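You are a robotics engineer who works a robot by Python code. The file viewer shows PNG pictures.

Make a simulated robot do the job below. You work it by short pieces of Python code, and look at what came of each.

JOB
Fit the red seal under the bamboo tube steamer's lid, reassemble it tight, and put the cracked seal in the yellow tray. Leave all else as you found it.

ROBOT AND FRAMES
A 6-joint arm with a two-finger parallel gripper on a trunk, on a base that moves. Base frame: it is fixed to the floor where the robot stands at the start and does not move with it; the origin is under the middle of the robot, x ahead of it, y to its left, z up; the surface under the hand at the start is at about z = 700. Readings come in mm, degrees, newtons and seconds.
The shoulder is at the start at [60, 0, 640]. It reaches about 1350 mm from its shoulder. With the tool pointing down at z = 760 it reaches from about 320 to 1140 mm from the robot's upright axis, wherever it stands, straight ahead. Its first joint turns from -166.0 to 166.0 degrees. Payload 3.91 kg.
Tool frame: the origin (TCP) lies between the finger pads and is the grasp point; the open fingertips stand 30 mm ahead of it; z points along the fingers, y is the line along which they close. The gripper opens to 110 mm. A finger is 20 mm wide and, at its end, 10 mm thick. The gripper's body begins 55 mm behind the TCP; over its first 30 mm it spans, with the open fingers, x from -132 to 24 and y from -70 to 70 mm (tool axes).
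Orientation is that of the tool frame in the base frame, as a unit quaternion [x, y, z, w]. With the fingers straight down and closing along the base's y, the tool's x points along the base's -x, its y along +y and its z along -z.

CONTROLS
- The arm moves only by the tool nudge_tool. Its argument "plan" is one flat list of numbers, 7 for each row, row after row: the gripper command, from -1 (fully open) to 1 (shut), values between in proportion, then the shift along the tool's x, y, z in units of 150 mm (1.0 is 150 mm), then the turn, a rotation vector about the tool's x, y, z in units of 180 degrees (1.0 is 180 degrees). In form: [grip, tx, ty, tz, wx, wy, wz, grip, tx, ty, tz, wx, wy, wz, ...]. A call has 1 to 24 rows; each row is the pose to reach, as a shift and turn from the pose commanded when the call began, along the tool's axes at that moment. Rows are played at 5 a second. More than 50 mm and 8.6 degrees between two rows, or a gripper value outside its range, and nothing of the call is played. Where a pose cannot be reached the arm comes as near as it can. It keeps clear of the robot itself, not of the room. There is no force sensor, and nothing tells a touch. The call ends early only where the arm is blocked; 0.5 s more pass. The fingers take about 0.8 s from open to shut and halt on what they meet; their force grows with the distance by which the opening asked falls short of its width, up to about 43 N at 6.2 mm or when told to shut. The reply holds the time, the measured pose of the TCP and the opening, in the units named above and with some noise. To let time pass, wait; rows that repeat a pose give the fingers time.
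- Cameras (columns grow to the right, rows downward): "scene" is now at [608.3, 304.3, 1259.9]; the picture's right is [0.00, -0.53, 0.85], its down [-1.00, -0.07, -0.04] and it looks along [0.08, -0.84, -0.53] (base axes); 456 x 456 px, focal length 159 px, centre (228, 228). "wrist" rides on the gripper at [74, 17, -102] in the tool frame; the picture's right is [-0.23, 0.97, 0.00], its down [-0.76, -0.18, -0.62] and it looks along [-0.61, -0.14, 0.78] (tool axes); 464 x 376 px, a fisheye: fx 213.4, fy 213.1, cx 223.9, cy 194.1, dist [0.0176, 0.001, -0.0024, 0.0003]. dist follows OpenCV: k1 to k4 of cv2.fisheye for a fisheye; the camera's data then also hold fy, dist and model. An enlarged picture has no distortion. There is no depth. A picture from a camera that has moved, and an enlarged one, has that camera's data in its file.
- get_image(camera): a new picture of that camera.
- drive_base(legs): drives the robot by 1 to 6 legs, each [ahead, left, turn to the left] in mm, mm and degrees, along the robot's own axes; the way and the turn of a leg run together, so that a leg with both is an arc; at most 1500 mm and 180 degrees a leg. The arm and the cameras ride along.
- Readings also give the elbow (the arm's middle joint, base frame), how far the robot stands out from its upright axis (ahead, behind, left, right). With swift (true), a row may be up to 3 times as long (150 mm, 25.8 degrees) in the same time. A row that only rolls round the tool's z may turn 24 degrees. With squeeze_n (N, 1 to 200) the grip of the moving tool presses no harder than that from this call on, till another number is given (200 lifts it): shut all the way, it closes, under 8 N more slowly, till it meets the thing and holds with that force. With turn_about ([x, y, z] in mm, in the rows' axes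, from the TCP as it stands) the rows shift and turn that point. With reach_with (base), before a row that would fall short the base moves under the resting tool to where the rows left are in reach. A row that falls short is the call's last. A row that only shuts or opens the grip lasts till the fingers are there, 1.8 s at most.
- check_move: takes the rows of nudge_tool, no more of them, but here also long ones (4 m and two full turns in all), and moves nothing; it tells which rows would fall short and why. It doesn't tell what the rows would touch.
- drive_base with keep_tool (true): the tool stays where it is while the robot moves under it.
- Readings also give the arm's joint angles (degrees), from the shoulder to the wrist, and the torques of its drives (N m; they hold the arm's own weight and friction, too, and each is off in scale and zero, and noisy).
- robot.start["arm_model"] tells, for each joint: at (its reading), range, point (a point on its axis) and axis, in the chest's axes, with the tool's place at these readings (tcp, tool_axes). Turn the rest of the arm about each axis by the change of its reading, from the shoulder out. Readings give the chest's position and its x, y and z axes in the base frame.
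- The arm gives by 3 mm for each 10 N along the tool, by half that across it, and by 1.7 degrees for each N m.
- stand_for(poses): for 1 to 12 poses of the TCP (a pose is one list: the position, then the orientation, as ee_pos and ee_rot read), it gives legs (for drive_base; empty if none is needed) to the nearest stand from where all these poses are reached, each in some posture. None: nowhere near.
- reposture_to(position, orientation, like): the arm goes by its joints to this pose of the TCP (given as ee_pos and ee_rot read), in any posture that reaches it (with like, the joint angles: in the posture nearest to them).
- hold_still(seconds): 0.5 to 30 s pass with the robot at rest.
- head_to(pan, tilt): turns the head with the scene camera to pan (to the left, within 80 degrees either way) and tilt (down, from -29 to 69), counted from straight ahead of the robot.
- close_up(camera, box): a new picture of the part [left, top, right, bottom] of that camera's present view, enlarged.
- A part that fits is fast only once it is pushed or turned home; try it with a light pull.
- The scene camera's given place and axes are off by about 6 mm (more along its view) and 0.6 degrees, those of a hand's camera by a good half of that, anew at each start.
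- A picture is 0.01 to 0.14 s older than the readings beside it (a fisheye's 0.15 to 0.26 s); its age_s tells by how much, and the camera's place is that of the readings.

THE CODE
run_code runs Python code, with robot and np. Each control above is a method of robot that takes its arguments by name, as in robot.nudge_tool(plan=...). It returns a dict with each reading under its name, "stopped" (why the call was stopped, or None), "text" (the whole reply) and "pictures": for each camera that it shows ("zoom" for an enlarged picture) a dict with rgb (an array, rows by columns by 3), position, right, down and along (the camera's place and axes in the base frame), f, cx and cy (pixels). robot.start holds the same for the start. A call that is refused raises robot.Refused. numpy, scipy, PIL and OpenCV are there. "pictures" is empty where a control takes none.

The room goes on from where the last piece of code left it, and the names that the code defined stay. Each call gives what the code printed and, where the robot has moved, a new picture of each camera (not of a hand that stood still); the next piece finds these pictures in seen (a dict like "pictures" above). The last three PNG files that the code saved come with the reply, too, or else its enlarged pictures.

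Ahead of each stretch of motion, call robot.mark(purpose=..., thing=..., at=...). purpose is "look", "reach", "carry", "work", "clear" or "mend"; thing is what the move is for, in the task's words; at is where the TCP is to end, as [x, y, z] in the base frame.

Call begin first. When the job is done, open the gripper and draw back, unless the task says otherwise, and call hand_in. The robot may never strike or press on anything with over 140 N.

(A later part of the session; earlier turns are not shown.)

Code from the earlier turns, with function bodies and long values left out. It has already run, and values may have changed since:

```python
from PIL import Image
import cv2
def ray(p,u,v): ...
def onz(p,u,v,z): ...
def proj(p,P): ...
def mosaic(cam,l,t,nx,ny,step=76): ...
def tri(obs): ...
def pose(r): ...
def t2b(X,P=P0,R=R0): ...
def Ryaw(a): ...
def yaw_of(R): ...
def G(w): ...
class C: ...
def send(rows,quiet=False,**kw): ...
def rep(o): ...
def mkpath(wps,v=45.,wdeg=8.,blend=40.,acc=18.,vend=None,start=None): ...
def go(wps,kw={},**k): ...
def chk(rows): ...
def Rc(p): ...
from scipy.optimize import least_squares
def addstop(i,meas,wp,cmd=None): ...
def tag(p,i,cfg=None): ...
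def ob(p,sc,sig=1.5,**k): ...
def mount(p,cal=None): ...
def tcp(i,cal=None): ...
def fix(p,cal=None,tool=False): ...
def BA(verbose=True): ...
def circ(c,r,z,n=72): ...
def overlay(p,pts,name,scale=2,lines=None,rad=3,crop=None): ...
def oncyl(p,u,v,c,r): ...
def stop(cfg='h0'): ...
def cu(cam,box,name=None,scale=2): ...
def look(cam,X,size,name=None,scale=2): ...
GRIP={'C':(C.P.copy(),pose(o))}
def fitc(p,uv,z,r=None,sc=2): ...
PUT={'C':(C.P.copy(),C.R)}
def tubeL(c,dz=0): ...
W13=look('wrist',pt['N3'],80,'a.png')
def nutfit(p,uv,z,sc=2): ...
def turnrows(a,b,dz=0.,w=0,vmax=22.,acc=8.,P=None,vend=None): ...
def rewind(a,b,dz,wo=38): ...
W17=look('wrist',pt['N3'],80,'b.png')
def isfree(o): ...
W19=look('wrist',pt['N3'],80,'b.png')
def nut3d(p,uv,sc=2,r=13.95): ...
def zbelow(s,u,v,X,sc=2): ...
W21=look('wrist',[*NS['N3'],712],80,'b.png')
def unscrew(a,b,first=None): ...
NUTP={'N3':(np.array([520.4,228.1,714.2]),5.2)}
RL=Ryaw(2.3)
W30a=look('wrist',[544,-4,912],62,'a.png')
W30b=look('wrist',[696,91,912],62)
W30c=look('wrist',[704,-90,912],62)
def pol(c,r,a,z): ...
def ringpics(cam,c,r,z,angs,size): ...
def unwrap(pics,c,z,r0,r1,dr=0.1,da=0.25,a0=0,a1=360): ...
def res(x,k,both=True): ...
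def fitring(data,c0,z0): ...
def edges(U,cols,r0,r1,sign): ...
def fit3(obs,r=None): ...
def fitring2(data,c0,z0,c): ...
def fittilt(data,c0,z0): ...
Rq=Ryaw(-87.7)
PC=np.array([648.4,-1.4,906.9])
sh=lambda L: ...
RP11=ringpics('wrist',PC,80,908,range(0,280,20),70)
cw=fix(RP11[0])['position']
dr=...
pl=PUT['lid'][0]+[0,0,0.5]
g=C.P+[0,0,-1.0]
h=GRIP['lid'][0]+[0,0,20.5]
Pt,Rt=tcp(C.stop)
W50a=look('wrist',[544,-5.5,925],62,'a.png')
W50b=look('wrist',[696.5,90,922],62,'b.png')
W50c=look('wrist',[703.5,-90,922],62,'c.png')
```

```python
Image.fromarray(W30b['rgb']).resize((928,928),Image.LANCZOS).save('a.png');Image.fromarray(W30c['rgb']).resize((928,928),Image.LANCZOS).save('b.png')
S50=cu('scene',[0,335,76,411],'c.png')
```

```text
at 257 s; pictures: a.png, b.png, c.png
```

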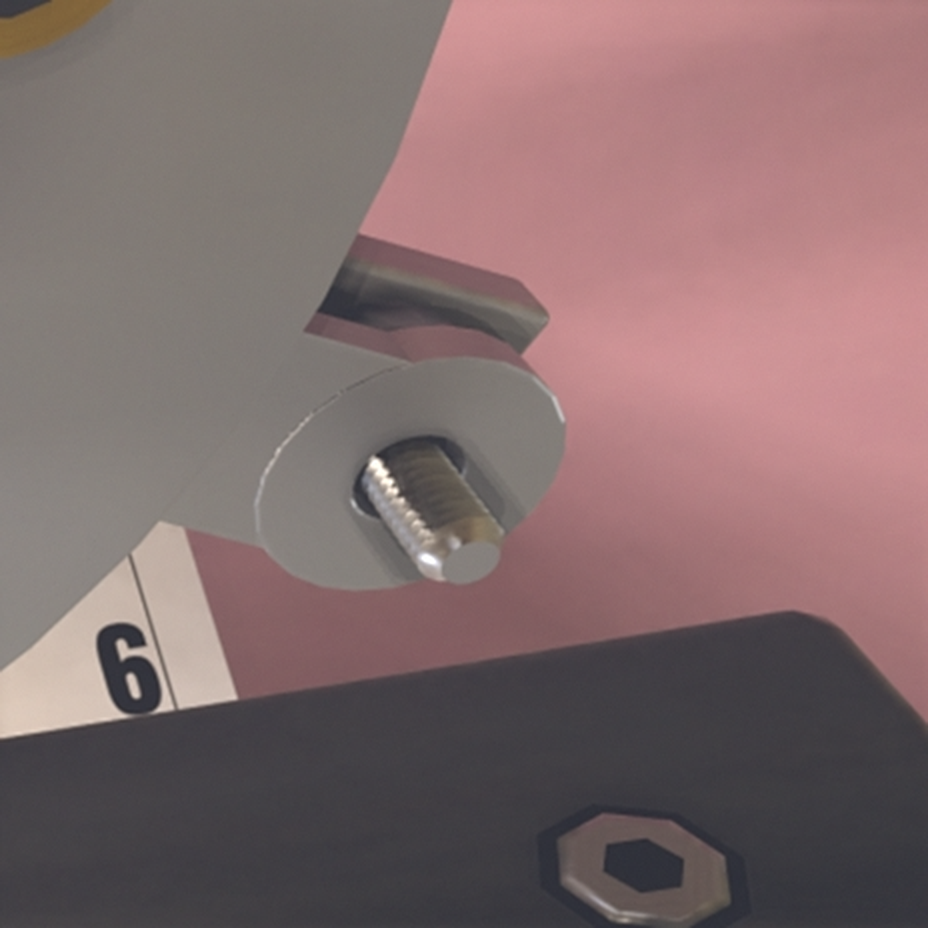

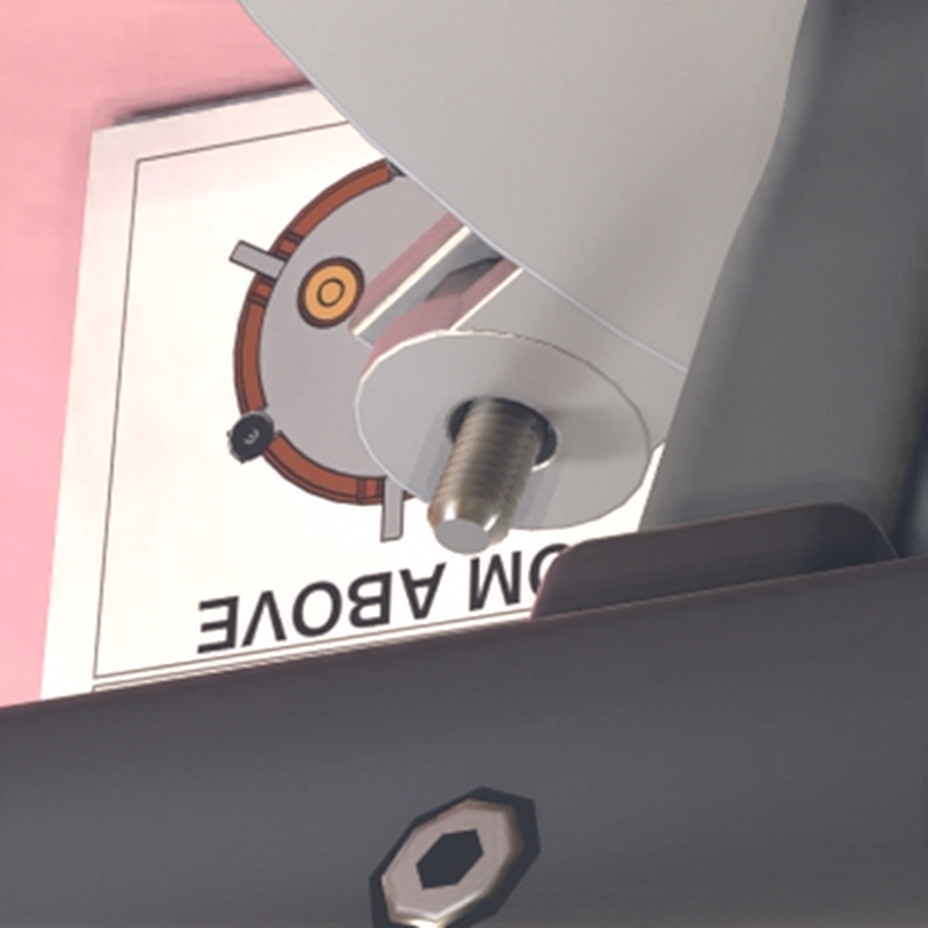

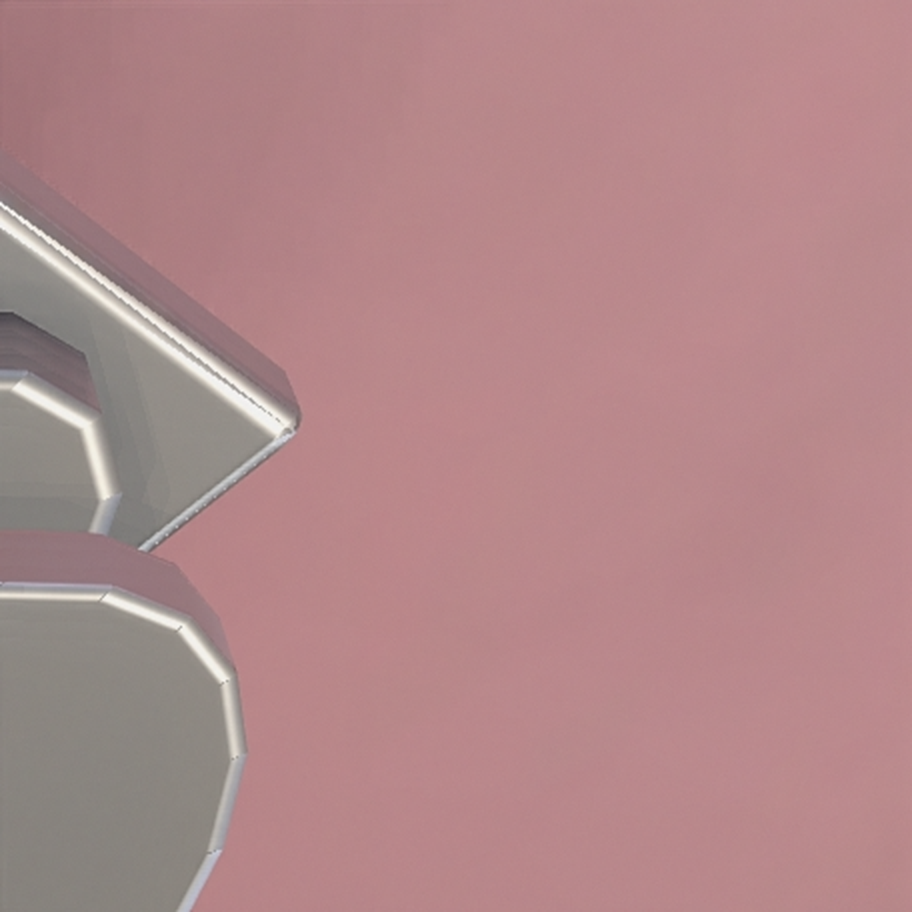

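```python
def pnp(obs,z0,tilt=False):
    """obs: (pic,u,v,(ang,rad,tan,dz)); level pose in the stop's world frame"""
    def X(x,l):
        a=np.radians(l[0]+x[3]);p=np.array([l[1]*np.cos(a)-l[2]*np.sin(a),l[1]*np.sin(a)+l[2]*np.cos(a),l[3]])
        if tilt:p[2]+=np.radians(x[4])*p[0]+np.radians(x[5])*p[1]
        return x[:3]+p
    def res(x):
        r=[]
        for p,u,v,l in obs:
            q=fix(p);d=ray(q,u/2,v/2);e=X(x,l)-q['position'];r+=list(e-d*(e@d))
        return np.array(r)
    s=least_squares(res,[648,-2,z0,2.3]+([0,0] if tilt else []));return s.x.round(2),np.abs(s.fun).max().round(2)
E1,E2,E3=(180,104,0,0),(60,104,0,0),(300,104,0,0)
ref=[(W30a,467,298,E1),(W30b,408,477,E2),(W30c,502,435,E3)]
xr,e=pnp(ref,911);print('ref ears',xr,e,pnp(ref,911,True))
xs,e=pnp([(W30a,427,257,E1),(W30b,470,563,E2),(W30c,461,536,E3)],921);print('ref studs',xs,e)
def local(X,x,ang):
    a=np.radians(ang+x[3]);d=X-x[:3];return (ang,d[0]*np.cos(a)+d[1]*np.sin(a),-d[0]*np.sin(a)+d[1]*np.cos(a),d[2])
for dz in(-18,-19,-20):
    print([np.round(local(onz(fix(p),u/2,v/2,xs[2]+dz),xs,a),2) for p,u,v,a in[(W30a,585,47,180),(W30a,279,158,180),(W30b,549,318,60),(W30c,352,332,300)]])
now=[(W50a,513,324,E1),(W50b,522,580,E2),(W50c,506,568,E3)]
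xn,e=pnp(now,931);print('now ears',xn,e,pnp(now,931,True))
```

```text
ref ears [648.14  -1.61 912.26   2.16] 0.09 (array([ 6.4811e+02, -1.5800e+00,  9.1220e+02,  2.1500e+00,  1.0000e-01,
       -1.0000e-01]), np.float64(0.0))
ref studs [648.14  -1.86 922.21   2.23] 0.06
[array([180.  , 113.69, -10.42, -18.  ]), array([180.  , 113.81,   9.74, -18.  ]), array([ 60.  , 112.2 ,  11.72, -18.  ]), array([300.  , 111.52, -11.09, -18.  ])]
[array([180.  , 113.95, -10.38, -19.  ]), array([180.  , 114.06,   9.92, -19.  ]), array([ 60.  , 113.13,  11.29, -19.  ]), array([300.  , 112.64, -10.77, -19.  ])]
[array([180.  , 114.21, -10.34, -20.  ]), array([180.  , 114.32,  10.1 , -20.  ]), array([ 60.  , 114.06,  10.87, -20.  ]), array([300.  , 113.76, -10.45, -20.  ])]
now ears [6.5010e+02 9.3000e-01 9.3329e+02 2.2800e+00] 0.12 (array([ 6.5015e+02,  1.0100e+00,  9.3339e+02,  2.2400e+00, -1.6000e-01,
       -1.8000e-01]), np.float64(0.0))
at 257 s; pictures: none, as the robot has not moved
```

```python
po=[(W50a,524,331,E1),(W50a,652,148,(180,114.2,-10.35,-20)),(W50b,524,245,(60,114.06,10.85,-20))]
print(pnp(po,922));xp,e=pnp(po+[(S50,296,428,(300,114.1,10.4,-20))],922);print(xp,e)
for z in(921,922,923):print(z,onz(fix(W50a),262,165.5,z).round(2),onz(fix(W50b),262,122.5,z-20).round(2),onz(fix(S50),148,214,z-20).round(2))
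print(pol(xn,104,180+xn[3],0).round(2))
```

```text
(array([ 6.4812e+02, -1.3000e-01,  9.2101e+02,  2.1700e+00]), np.float64(0.08))
[ 6.4447e+02 -4.3600e+00  9.2657e+02 -4.2000e-01] 4.67
921 [544.27  -4.02 921.  ] [691.79 105.8  901.  ] [ 701.12 -103.03  901.  ]
922 [544.45  -3.9  922.  ] [691.09 105.26 902.  ] [ 701.62 -102.87  902.  ]
923 [544.64  -3.77 923.  ] [690.39 104.72 903.  ] [ 702.11 -102.71  903.  ]
[546.18  -3.21   0.  ]
at 257 s; pictures: none, as the robot has not moved
```

```python
g=C.P+[-2.0,-1.06,0]
o=send([(g+[0,0,-2],RL,0),(g+[0,0,-6],RL,0),(g+[0,0,-10],RL,0),(g+[0,0,-13.5],RL,0)])
stop();Pt,Rt=tcp(C.stop);print(Pt)
W51a=look('wrist',[544,-5.5,921],62,'a.png');W51b=look('wrist',[696.5,90,920],62,'b.png');W51c=look('wrist',[703.5,-90,920],62,'c.png')
```

```text
t 258.6 pos [ 6.486e+02 -4.000e-01  9.521e+02] err [-0.6 -0.5  1.7] rot err [-0.23 -0.   -0.12] yaw 2.2 w 35.2 q [0.0, -0.5, 0.0, 103.0, -0.2, 77.3, -2.1] tq [1.13, -26.29, -2.8, -24.09, -0.34, -0.46, 0.43]
[ 6.48950634e+02 -4.32810477e-01  9.52384396e+02]
at 259 s; pictures: scene, wrist, a.png, b.png, c.png
```

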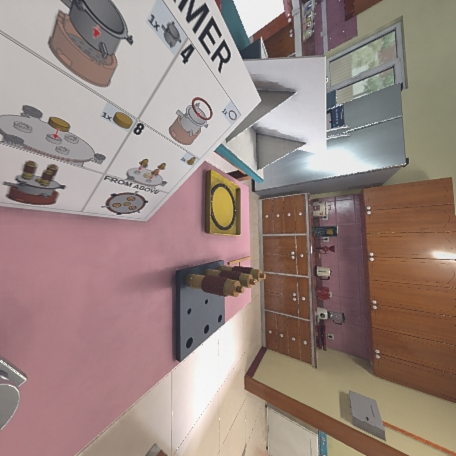

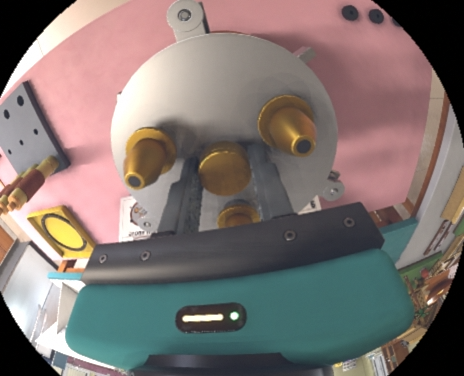

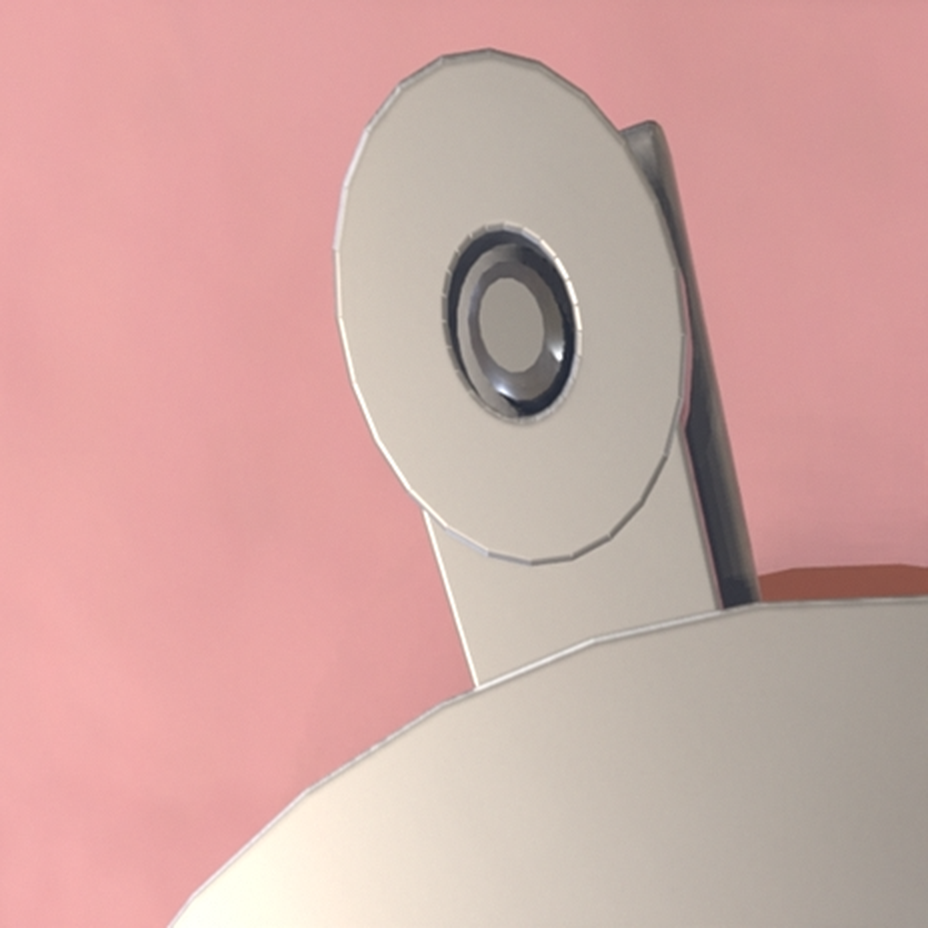

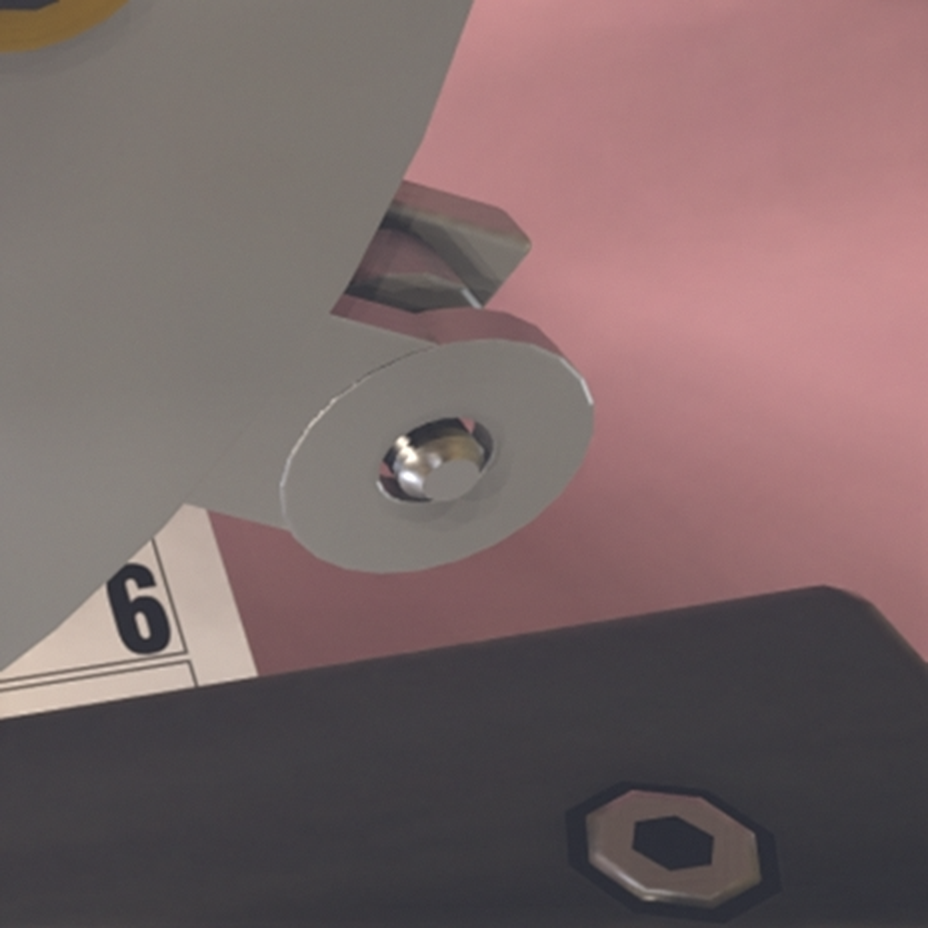

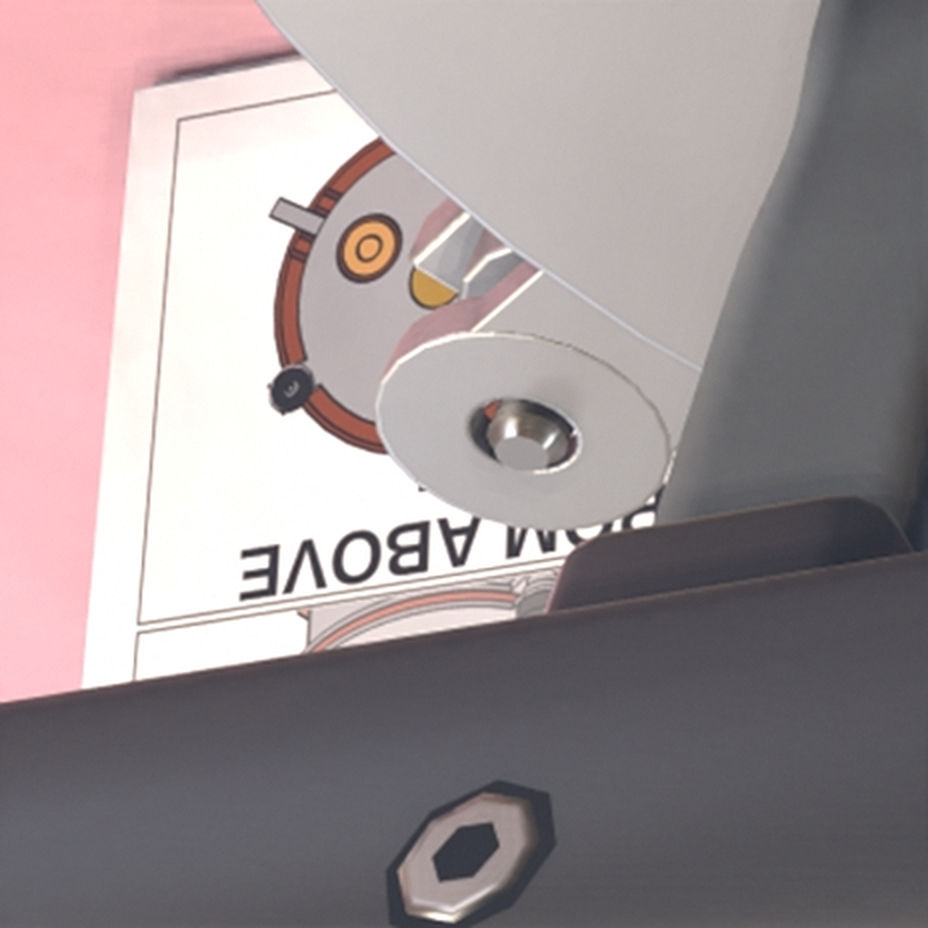

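```python
robot.mark(purpose='work',thing='lid',at=[649,-1,944])
g=C.P.copy()
o=send([(g+[0,0,-4],RL,0),(g+[0,0,-8],RL,0),(g+[0,0,-11],RL,0),(g+[0,0,-13],RL,0)])
stop();Pt,Rt=tcp(C.stop);print(Pt)
W52a=look('wrist',[544,-5.5,915],62,'a.png');W52b=look('wrist',[696.5,90,914],62,'b.png');W52c=look('wrist',[703.5,-90,914],62,'c.png')
```

```text
t 259.6 pos [ 6.486e+02 -9.000e-01  9.458e+02] err [-0.6 -1.   8.4] rot err [-0.11 -0.   -0.12] yaw 2.2 w 35.2 q [0.0, -0.4, 0.0, 103.7, -0.1, 76.5, -2.1] tq [2.63, -18.4, -2.38, -17.88, -0.61, -0.56, 0.4]
[ 6.48787167e+02 -6.74197380e-01  9.45345317e+02]
at 260 s; pictures: scene, wrist, a.png, b.png, c.png
```

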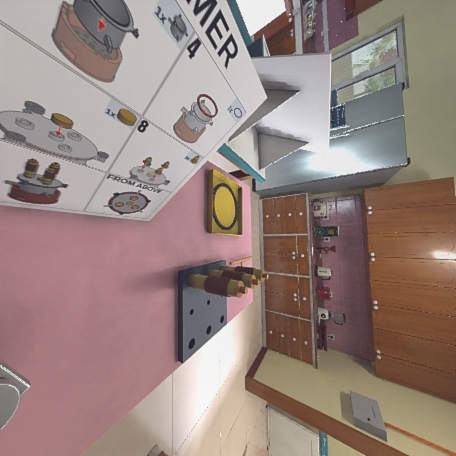

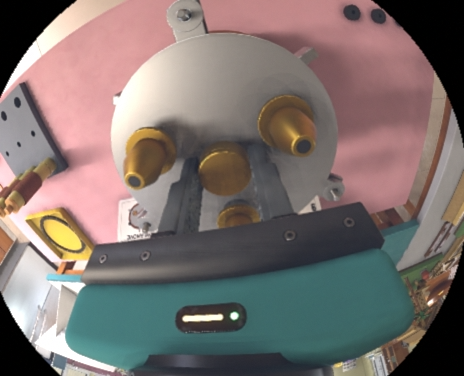

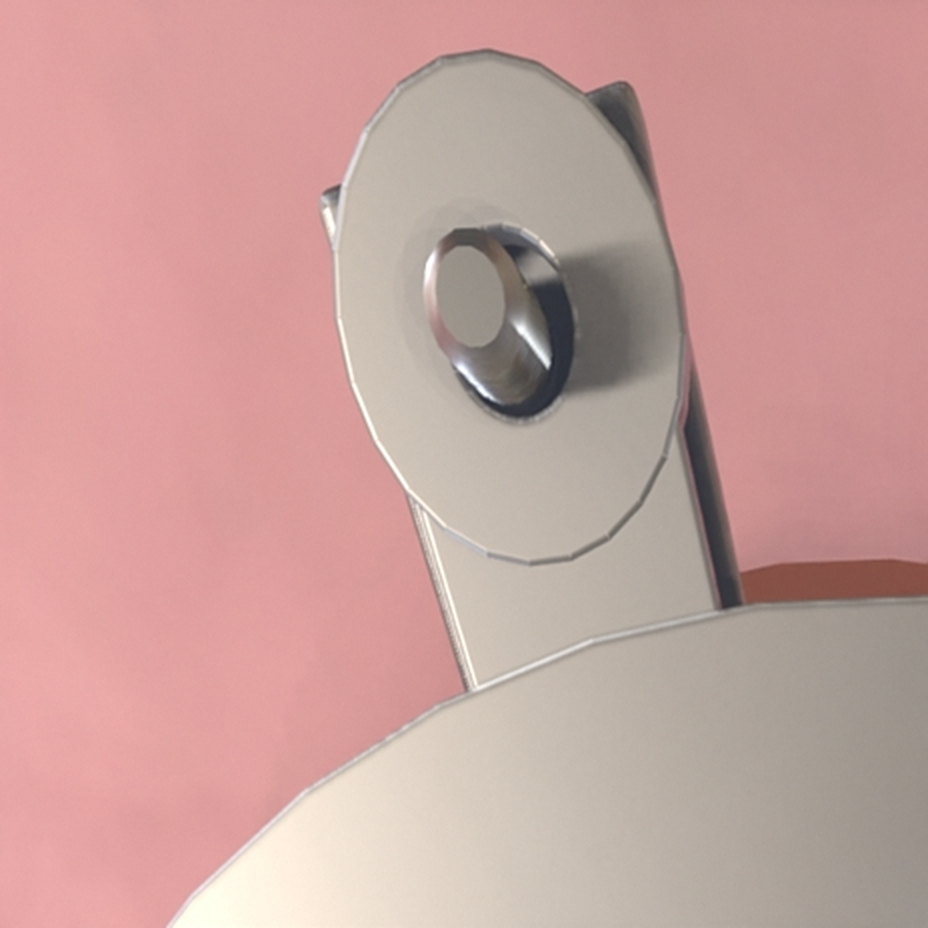

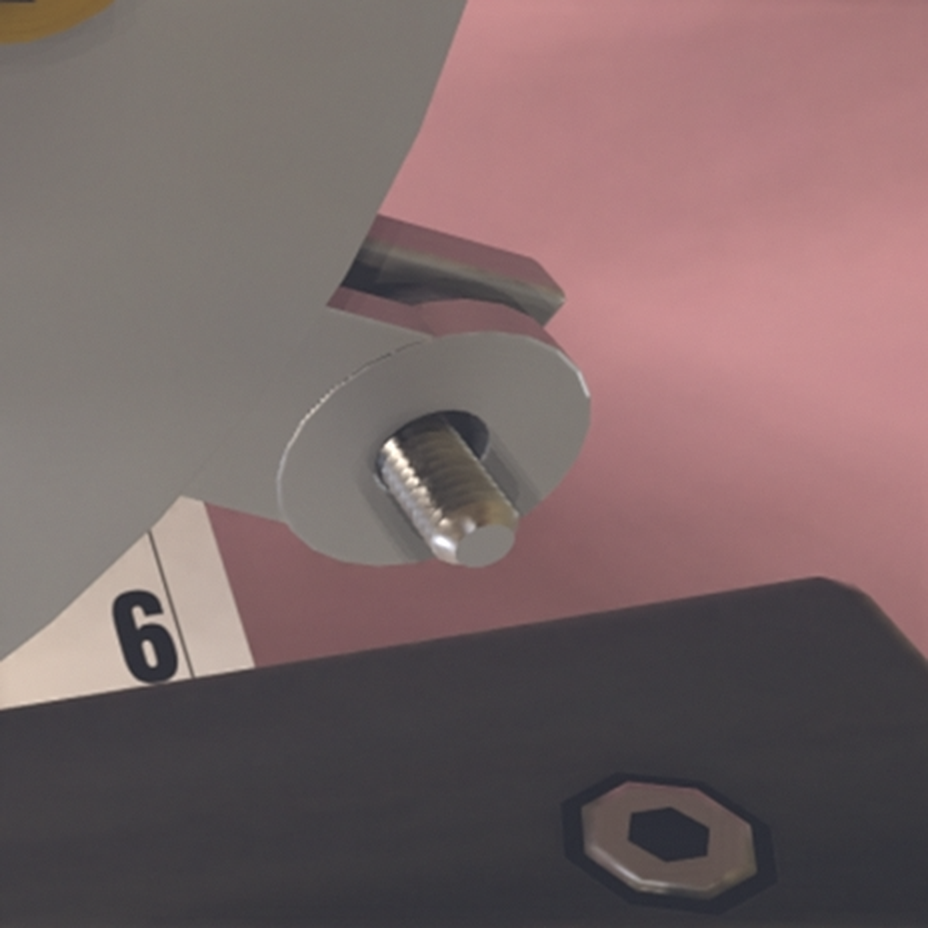

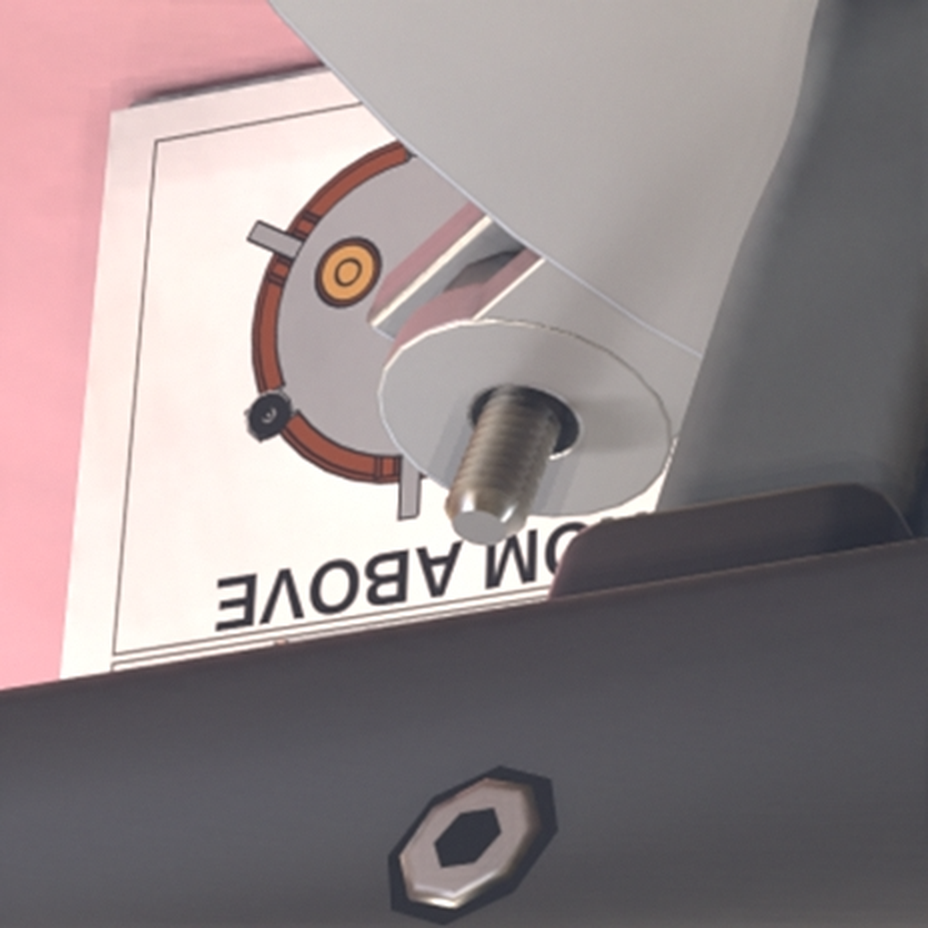

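```python
print('ears',pnp([(W52a,509,324,E1),(W52b,431,451,E2),(W52c,524,421,E3)],911,True));print('studs',pnp([(W52a,470,296,E1),(W52b,485,545,E2),(W52c,480,527,E3)],921,True))
robot.mark(purpose='clear',thing='lid',at=[649,-1,1020])
g=C.P+[0,0,5.5];send([(g,RL,0),(g,RL,44)],quiet=True)
c,a=NUTP['N3'];Rk=Ryaw(a+15);print(a+15)
robot.mark(purpose='reach',thing='lid nut',at=[c[0],c[1],733.5])
pn=PUT['N3'][0]+[-0.9,-0.5,1.3]
o=go([(g+[0,0,85],RL,44),([535,215,1000],Rk,44),(pn+[0,0,80],Rk,44),(pn+[0,0,30],Rk,44,25),(pn,Rk,44,14)],blend=45)
stop();Pt,Rt=tcp(C.stop);print(Pt);W53=look('wrist',Pt-[0,0,20],80,'a.png')
```

```text
ears (array([ 6.4803e+02, -7.7000e-01,  9.1254e+02,  2.2500e+00,  1.5000e-01,
       -2.0000e-02]), np.float64(0.0))
studs (array([ 6.4846e+02, -1.3800e+00,  9.2254e+02,  2.2500e+00,  1.6000e-01,
        3.0000e-02]), np.float64(0.0))
20.2
17 rows
t 264.2 pos [519.6 227.  733.4] err [ 0.  -3.   0.9] rot err [ 0.    0.   -0.28] yaw 19.9 w 44.2 q [-26.4, -0.2, 0.0, 127.1, 0.0, 52.9, 6.5] tq [0.97, -21.08, -2.62, -18.77, -0.31, -0.41, 0.48]
[519.68330182 227.31403388 733.65349098]
at 264 s; pictures: scene, wrist, a.png
```

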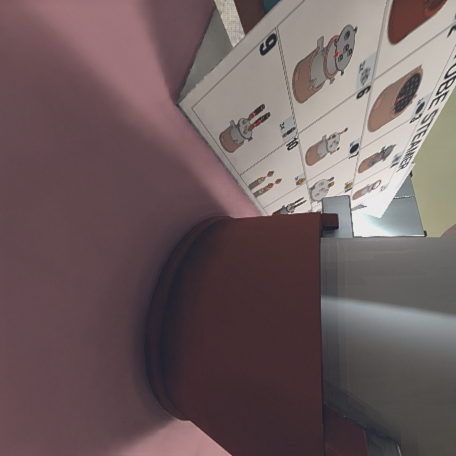

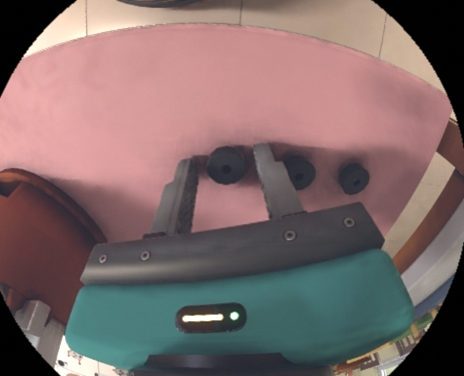

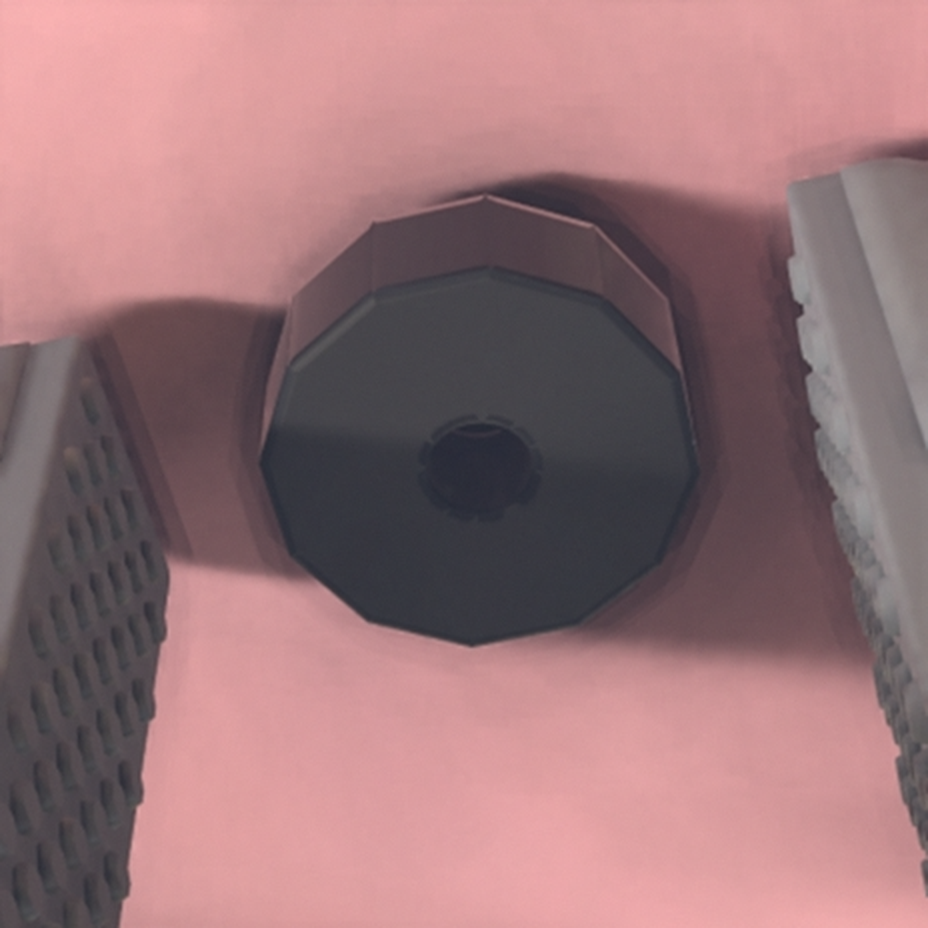

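```python
c,t,a=nut3d(W53,[(259,464),(290,368),(375,294),(490,266),(603,296),(679,373),(699,477),(662,563),(578,626),(472,646),(365,620),(288,552)]);print(c,t,a)
g=C.P+C.R.apply([t[0],t[1],0]);assert np.hypot(t[0],t[1])<3
o=send([(g,Rk,32),(g,Rk,0)])
ST={k:pol([648.3,-1.9],104,a+2.25,0) for k,a in dict(N1=180,N2=60,N3=300).items()}
robot.mark(purpose='carry',thing='lid nut',at=[*ST['N3'][:2],950])
OFF=np.array([-0.4,-1.0,2.2]);R3=Ryaw(156);h=ST['N3']+[0,0,962]-OFF
o=go([(g+[0,0,70],Ryaw(28),0,30),([545,200,1020],Ryaw(65)),(h+[-15,25,70],Ryaw(148)),(h+[0,0,25],R3),(h,R3,None,12)],blend=45,wdeg=8.5)
stop();Pt,Rt=tcp(C.stop);print(Pt);W54=look('wrist',Pt-[0,0,30],80,'a.png')
W54b=look('wrist',ST['N2']+[0,0,915],62,'b.png');S54=look('scene',ST['N2']+[0,0,915],62,'c.png')
```

```text
[520.4  228.55 711.26] [-1.09  0.91 22.4 ] 5.1
t 264.9 pos [520.2 228.3 733.9] err [-0.1 -2.9  1.4] rot err [ 0.02 -0.11 -0.16] yaw 20.0 w 26.1 q [-26.4, 0.0, 0.0, 126.9, -0.1, 52.9, 6.4] tq [0.45, -21.14, -2.58, -19.28, -0.3, -0.46, 0.38]
22 rows
t 269.9 pos [704.4 -91.3 962.1] err [ 0.2 -2.4  2.3] rot err [ 0.11 -0.02 -0.01] yaw 156.0 w 26.1 q [8.1, 5.4, 0.0, 95.3, 0.1, 79.2, -164.1] tq [0.87, -28.8, -2.47, -21.44, -0.24, -0.21, 0.45]
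[704.98875805 -91.37450203 961.47287064]
at 270 s; pictures: scene, wrist, a.png, b.png, c.png
```

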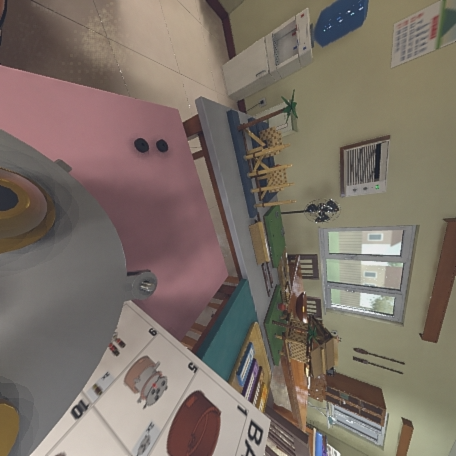

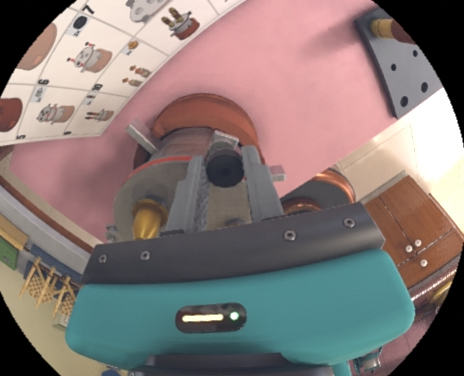

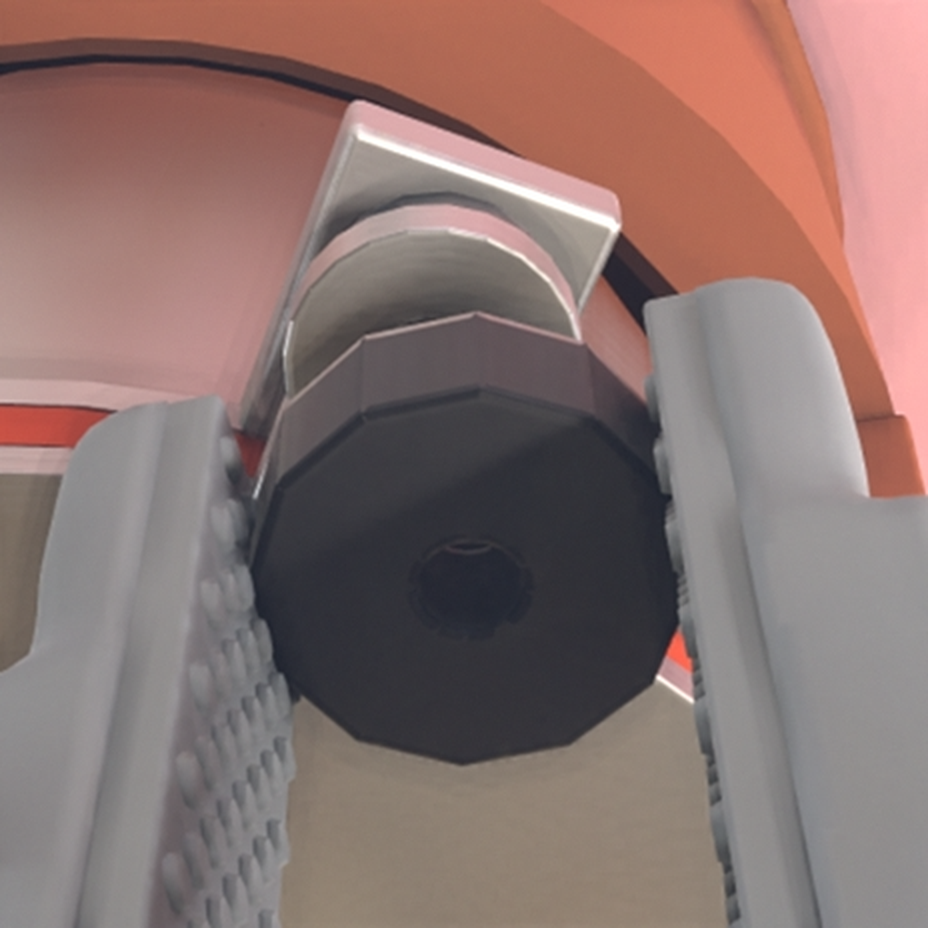

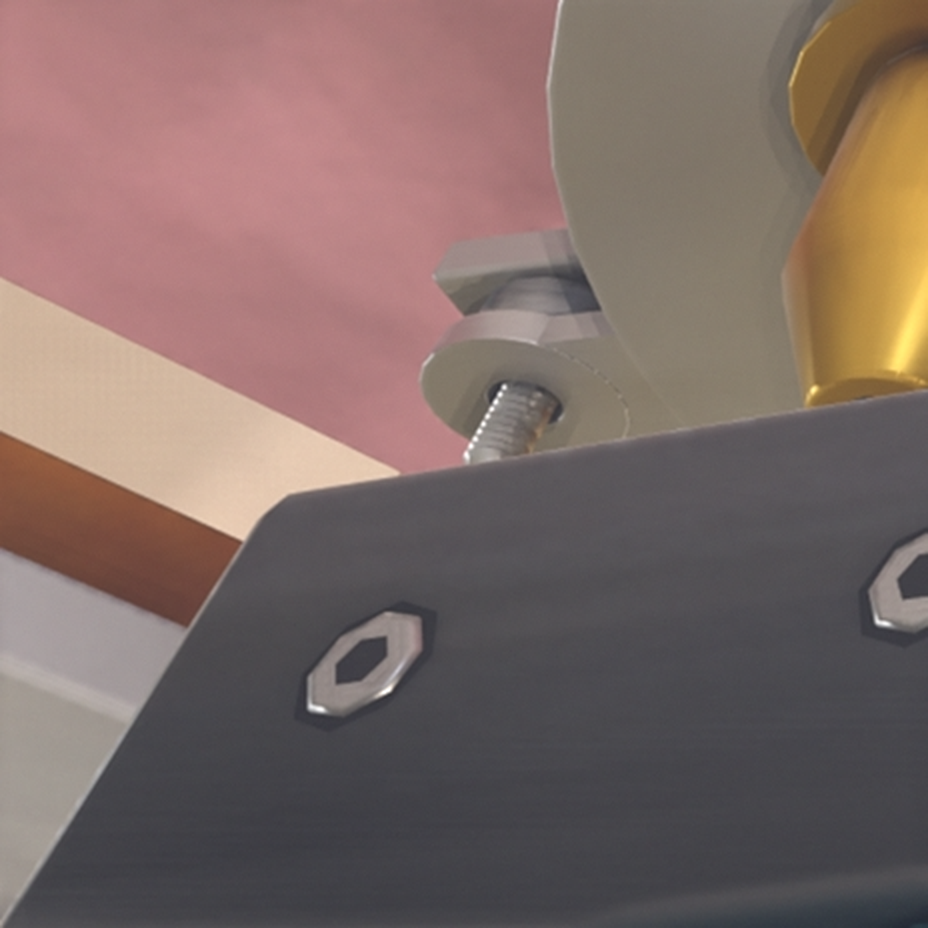

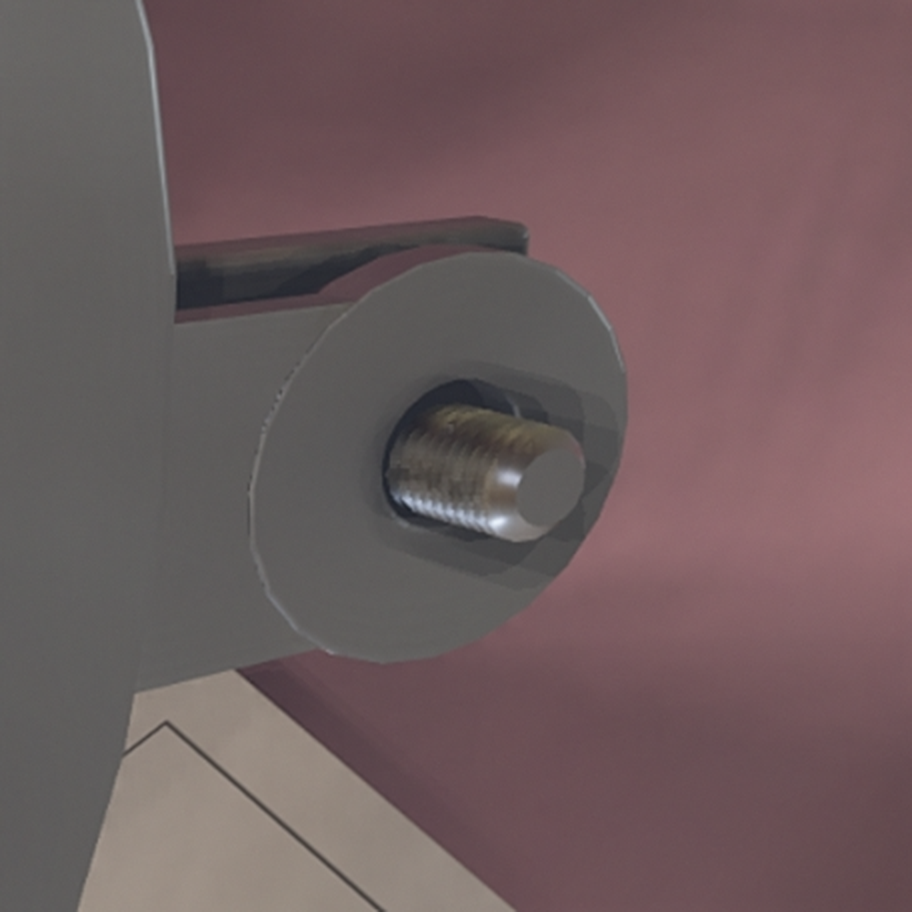

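```python
def nutpose(p,top,bot=(),sc=2):
    """fit a level 12-gon (r 13.95, 10 mm high) to picked top and bottom vertices"""
    q=fix(p);P,R=tcp(p['stop']);c0,_,a0,_=nutfit(p,top,P[2]-20,sc)
    def res(x):
        A=np.radians(x[3]+30*np.arange(12));r=[]
        for L,dz in((top,0),(bot,-NH)):
            uv=proj(q,np.stack([x[0]+NR*np.cos(A),x[1]+NR*np.sin(A),np.full(12,x[2]+dz)],1))*sc
            for u in L: r+=list(uv[np.argmin(np.linalg.norm(uv-u,axis=1))]-u)
        return np.array(r)
    if len(top)<12:
        c0=P-[0,0,20];a0=yaw_of(R)+15
    s=least_squares(res,[*c0,a0]);return s.x.round(2),R.inv().apply(s.x[:3]-P).round(2),np.abs(s.fun).max().round(1)
NR=13.95;NH=9.6
print('W13',nutpose(W13,[(229,496),(261,398),(347,324),(466,297),(581,327),(657,406),(676,510),(637,599),(550,662),(443,681),(336,656),(258,588)],[(344,252),(461,225),(571,256),(643,331)]))
print('W19',nutpose(W19,[(255,508),(285,416),(370,339),(486,312),(601,339),(581,676),(473,699),(364,673)],[(370,266),(484,239),(596,267)]))
print('W21',nutpose(W21,[(205,492),(235,395),(320,321),(439,293),(555,323),(636,401),(657,506),(619,596),(533,663),(424,685),(315,658),(236,587)],[(239,321),(321,247),(437,220),(549,251),(626,328)]))
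print('W53',nutpose(W53,[(259,464),(290,368),(375,294),(490,266),(603,296),(679,373),(699,477),(662,563),(578,626),(472,646),(365,620),(288,552)],[(293,296),(373,223),(485,195),(594,225),(668,300)]))
xn,tn,e=nutpose(W54,[(251,585),(280,490),(362,418),(478,389),(591,420),(570,746),(464,766),(356,740)],[(363,338),(476,313),(585,342)]);print('W54',xn,tn,e)
def studfrom(p,uvs,k,z):
    a=np.radians(dict(N1=180,N2=60,N3=300)[k]+2.25);out=[]
    for u,v,t in uvs:
        X=onz(fix(p),u/2,v/2,z);out.append(X[:2]-np.array([9.9*np.cos(a)-t*np.sin(a),9.9*np.sin(a)+t*np.cos(a)]))
    return np.mean(out,0).round(2),np.linalg.norm(out[0]-out[-1]).round(2)
print('ref',studfrom(W19,[(377,107,9.8),(654,203,-9.8)],'N3',902.2),studfrom(W17,[(381,107,9.8),(662,207,-9.8)],'N3',902.2),nutpose(W17,[(250,478),(282,386),(367,310),(483,283),(599,313),(575,648),(467,670),(357,643)],[(364,238),(482,210),(592,240)]))
for z in(901,902.2):print(z,studfrom(W54,[(358,130,9.8),(617,223,-9.8)],'N3',z))
print(pnp([(W54,358,130,(300,113.9,9.8,-20)),(W54,617,223,(300,113.9,-9.8,-20)),(W54b,434,277,(60,114.2,-10.4,-20)),(S54,551,489,E2)],922))
```

```text
W13 (array([703.06, -89.92, 926.62,   2.36]), array([-0.61,  1.44, 19.36]), np.float64(3.8))
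W19 (array([704.03, -91.54, 933.65, 171.76]), array([ 0.54,  0.1 , 19.32]), np.float64(4.3))
W21 (array([520.54, 228.13, 713.92,   5.34]), array([ 1.18, -0.3 , 18.42]), np.float64(3.5))
W53 (array([520.49, 228.55, 711.13,   5.25]), array([-1.17,  0.88, 22.52]), np.float64(4.5))
W54 [703.42 -90.68 941.85 171.56] [-1.69  0.04 19.63] 3.8
ref (array([704.64, -91.34]), np.float64(1.14)) (array([703.56, -91.16]), np.float64(1.07)) (array([703.31, -90.71, 928.72, 171.22]), array([ 0.57,  0.11, 19.97]), np.float64(3.9))
901 (array([704.57, -89.51]), np.float64(0.93))
902.2 (array([705. , -89.8]), np.float64(0.78))
(array([649.4 ,  -1.91, 922.33,   2.34]), np.float64(0.33))
at 270 s; pictures: none, as the robot has not moved
```

```python
import time
_stop=stop
def stop(cfg='h0'):
    time.sleep(0.45);return _stop(cfg)
time.sleep(.3)
W55=look('wrist',Pt-[0,0,30],80,'a.png');print(W55['age_s'],W55['position'],W54['position'])
d=np.abs(W55['rgb'].astype(float)-W54['rgb']).mean();print(d)
g1=cv2.cvtColor(W54['rgb'],cv2.COLOR_RGB2GRAY);g2=cv2.cvtColor(W55['rgb'],cv2.COLOR_RGB2GRAY)
print(cv2.phaseCorrelate(g1[30:140,150:330].astype(float),g2[30:140,150:330].astype(float)))
```

```text
0.203 [ 766.2 -137.6 1062.7] [ 766.2 -137.6 1062.7]
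12.646870664883076
((-0.019869214087506748, 0.021059855445379583), 0.9853232379659307)
at 270 s; pictures: a.png
```

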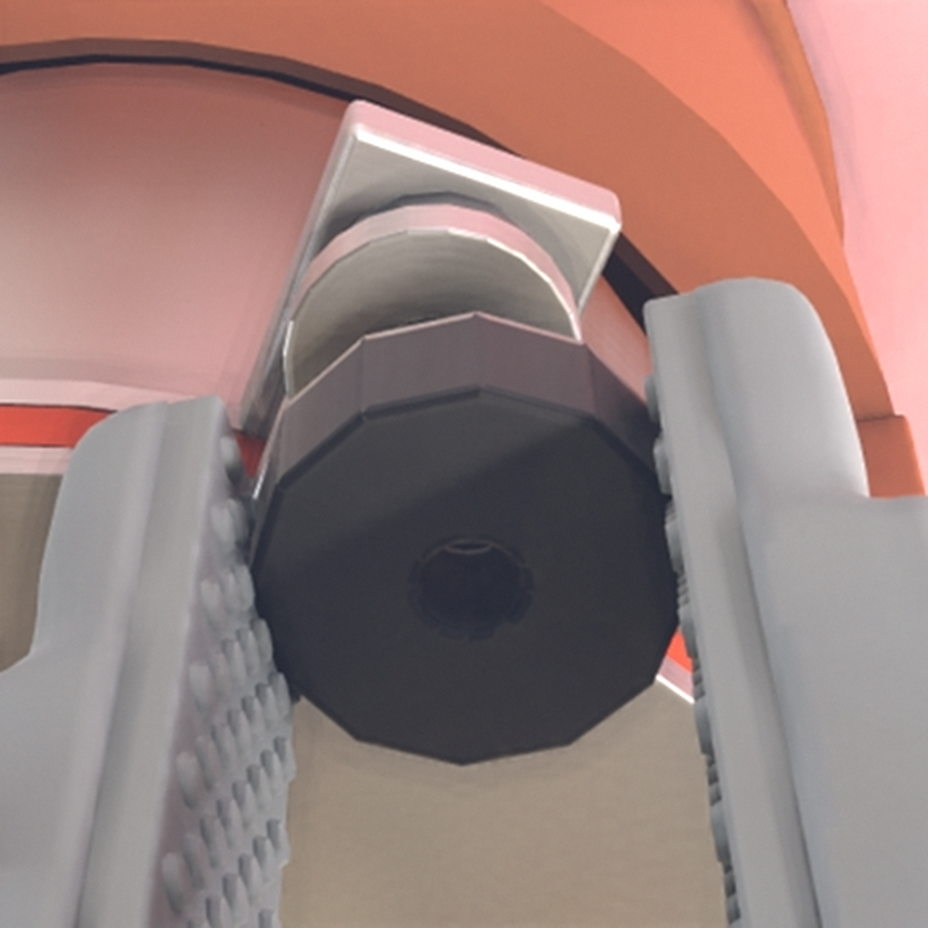

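```python
def stop(cfg='h0',hold=True):
    if hold: C.last=robot.hold_still(seconds=0.5)
    return _stop(cfg)
P_old=Pt
stop();Pt,Rt=tcp(C.stop);print(Pt,C.last['ee_pos'])
W56=look('wrist',Pt-[0,0,30],80,'a.png')
g2=cv2.cvtColor(W56['rgb'],cv2.COLOR_RGB2GRAY)
print(cv2.phaseCorrelate(g1[30:140,150:330].astype(float),g2[30:140,150:330].astype(float)),cv2.phaseCorrelate(g1[140:400,300:450].astype(float),g2[140:400,300:450].astype(float)))
```

```text
[704.95784514 -91.28786317 961.37812862] [704.3, -91.2, 962.0]
((0.8490055680320125, 3.4482994425810958), 0.7662992493817172) ((-0.17721444814829113, 0.24238898404775), 0.791122550600466)
at 270 s; pictures: scene, wrist, a.png
```

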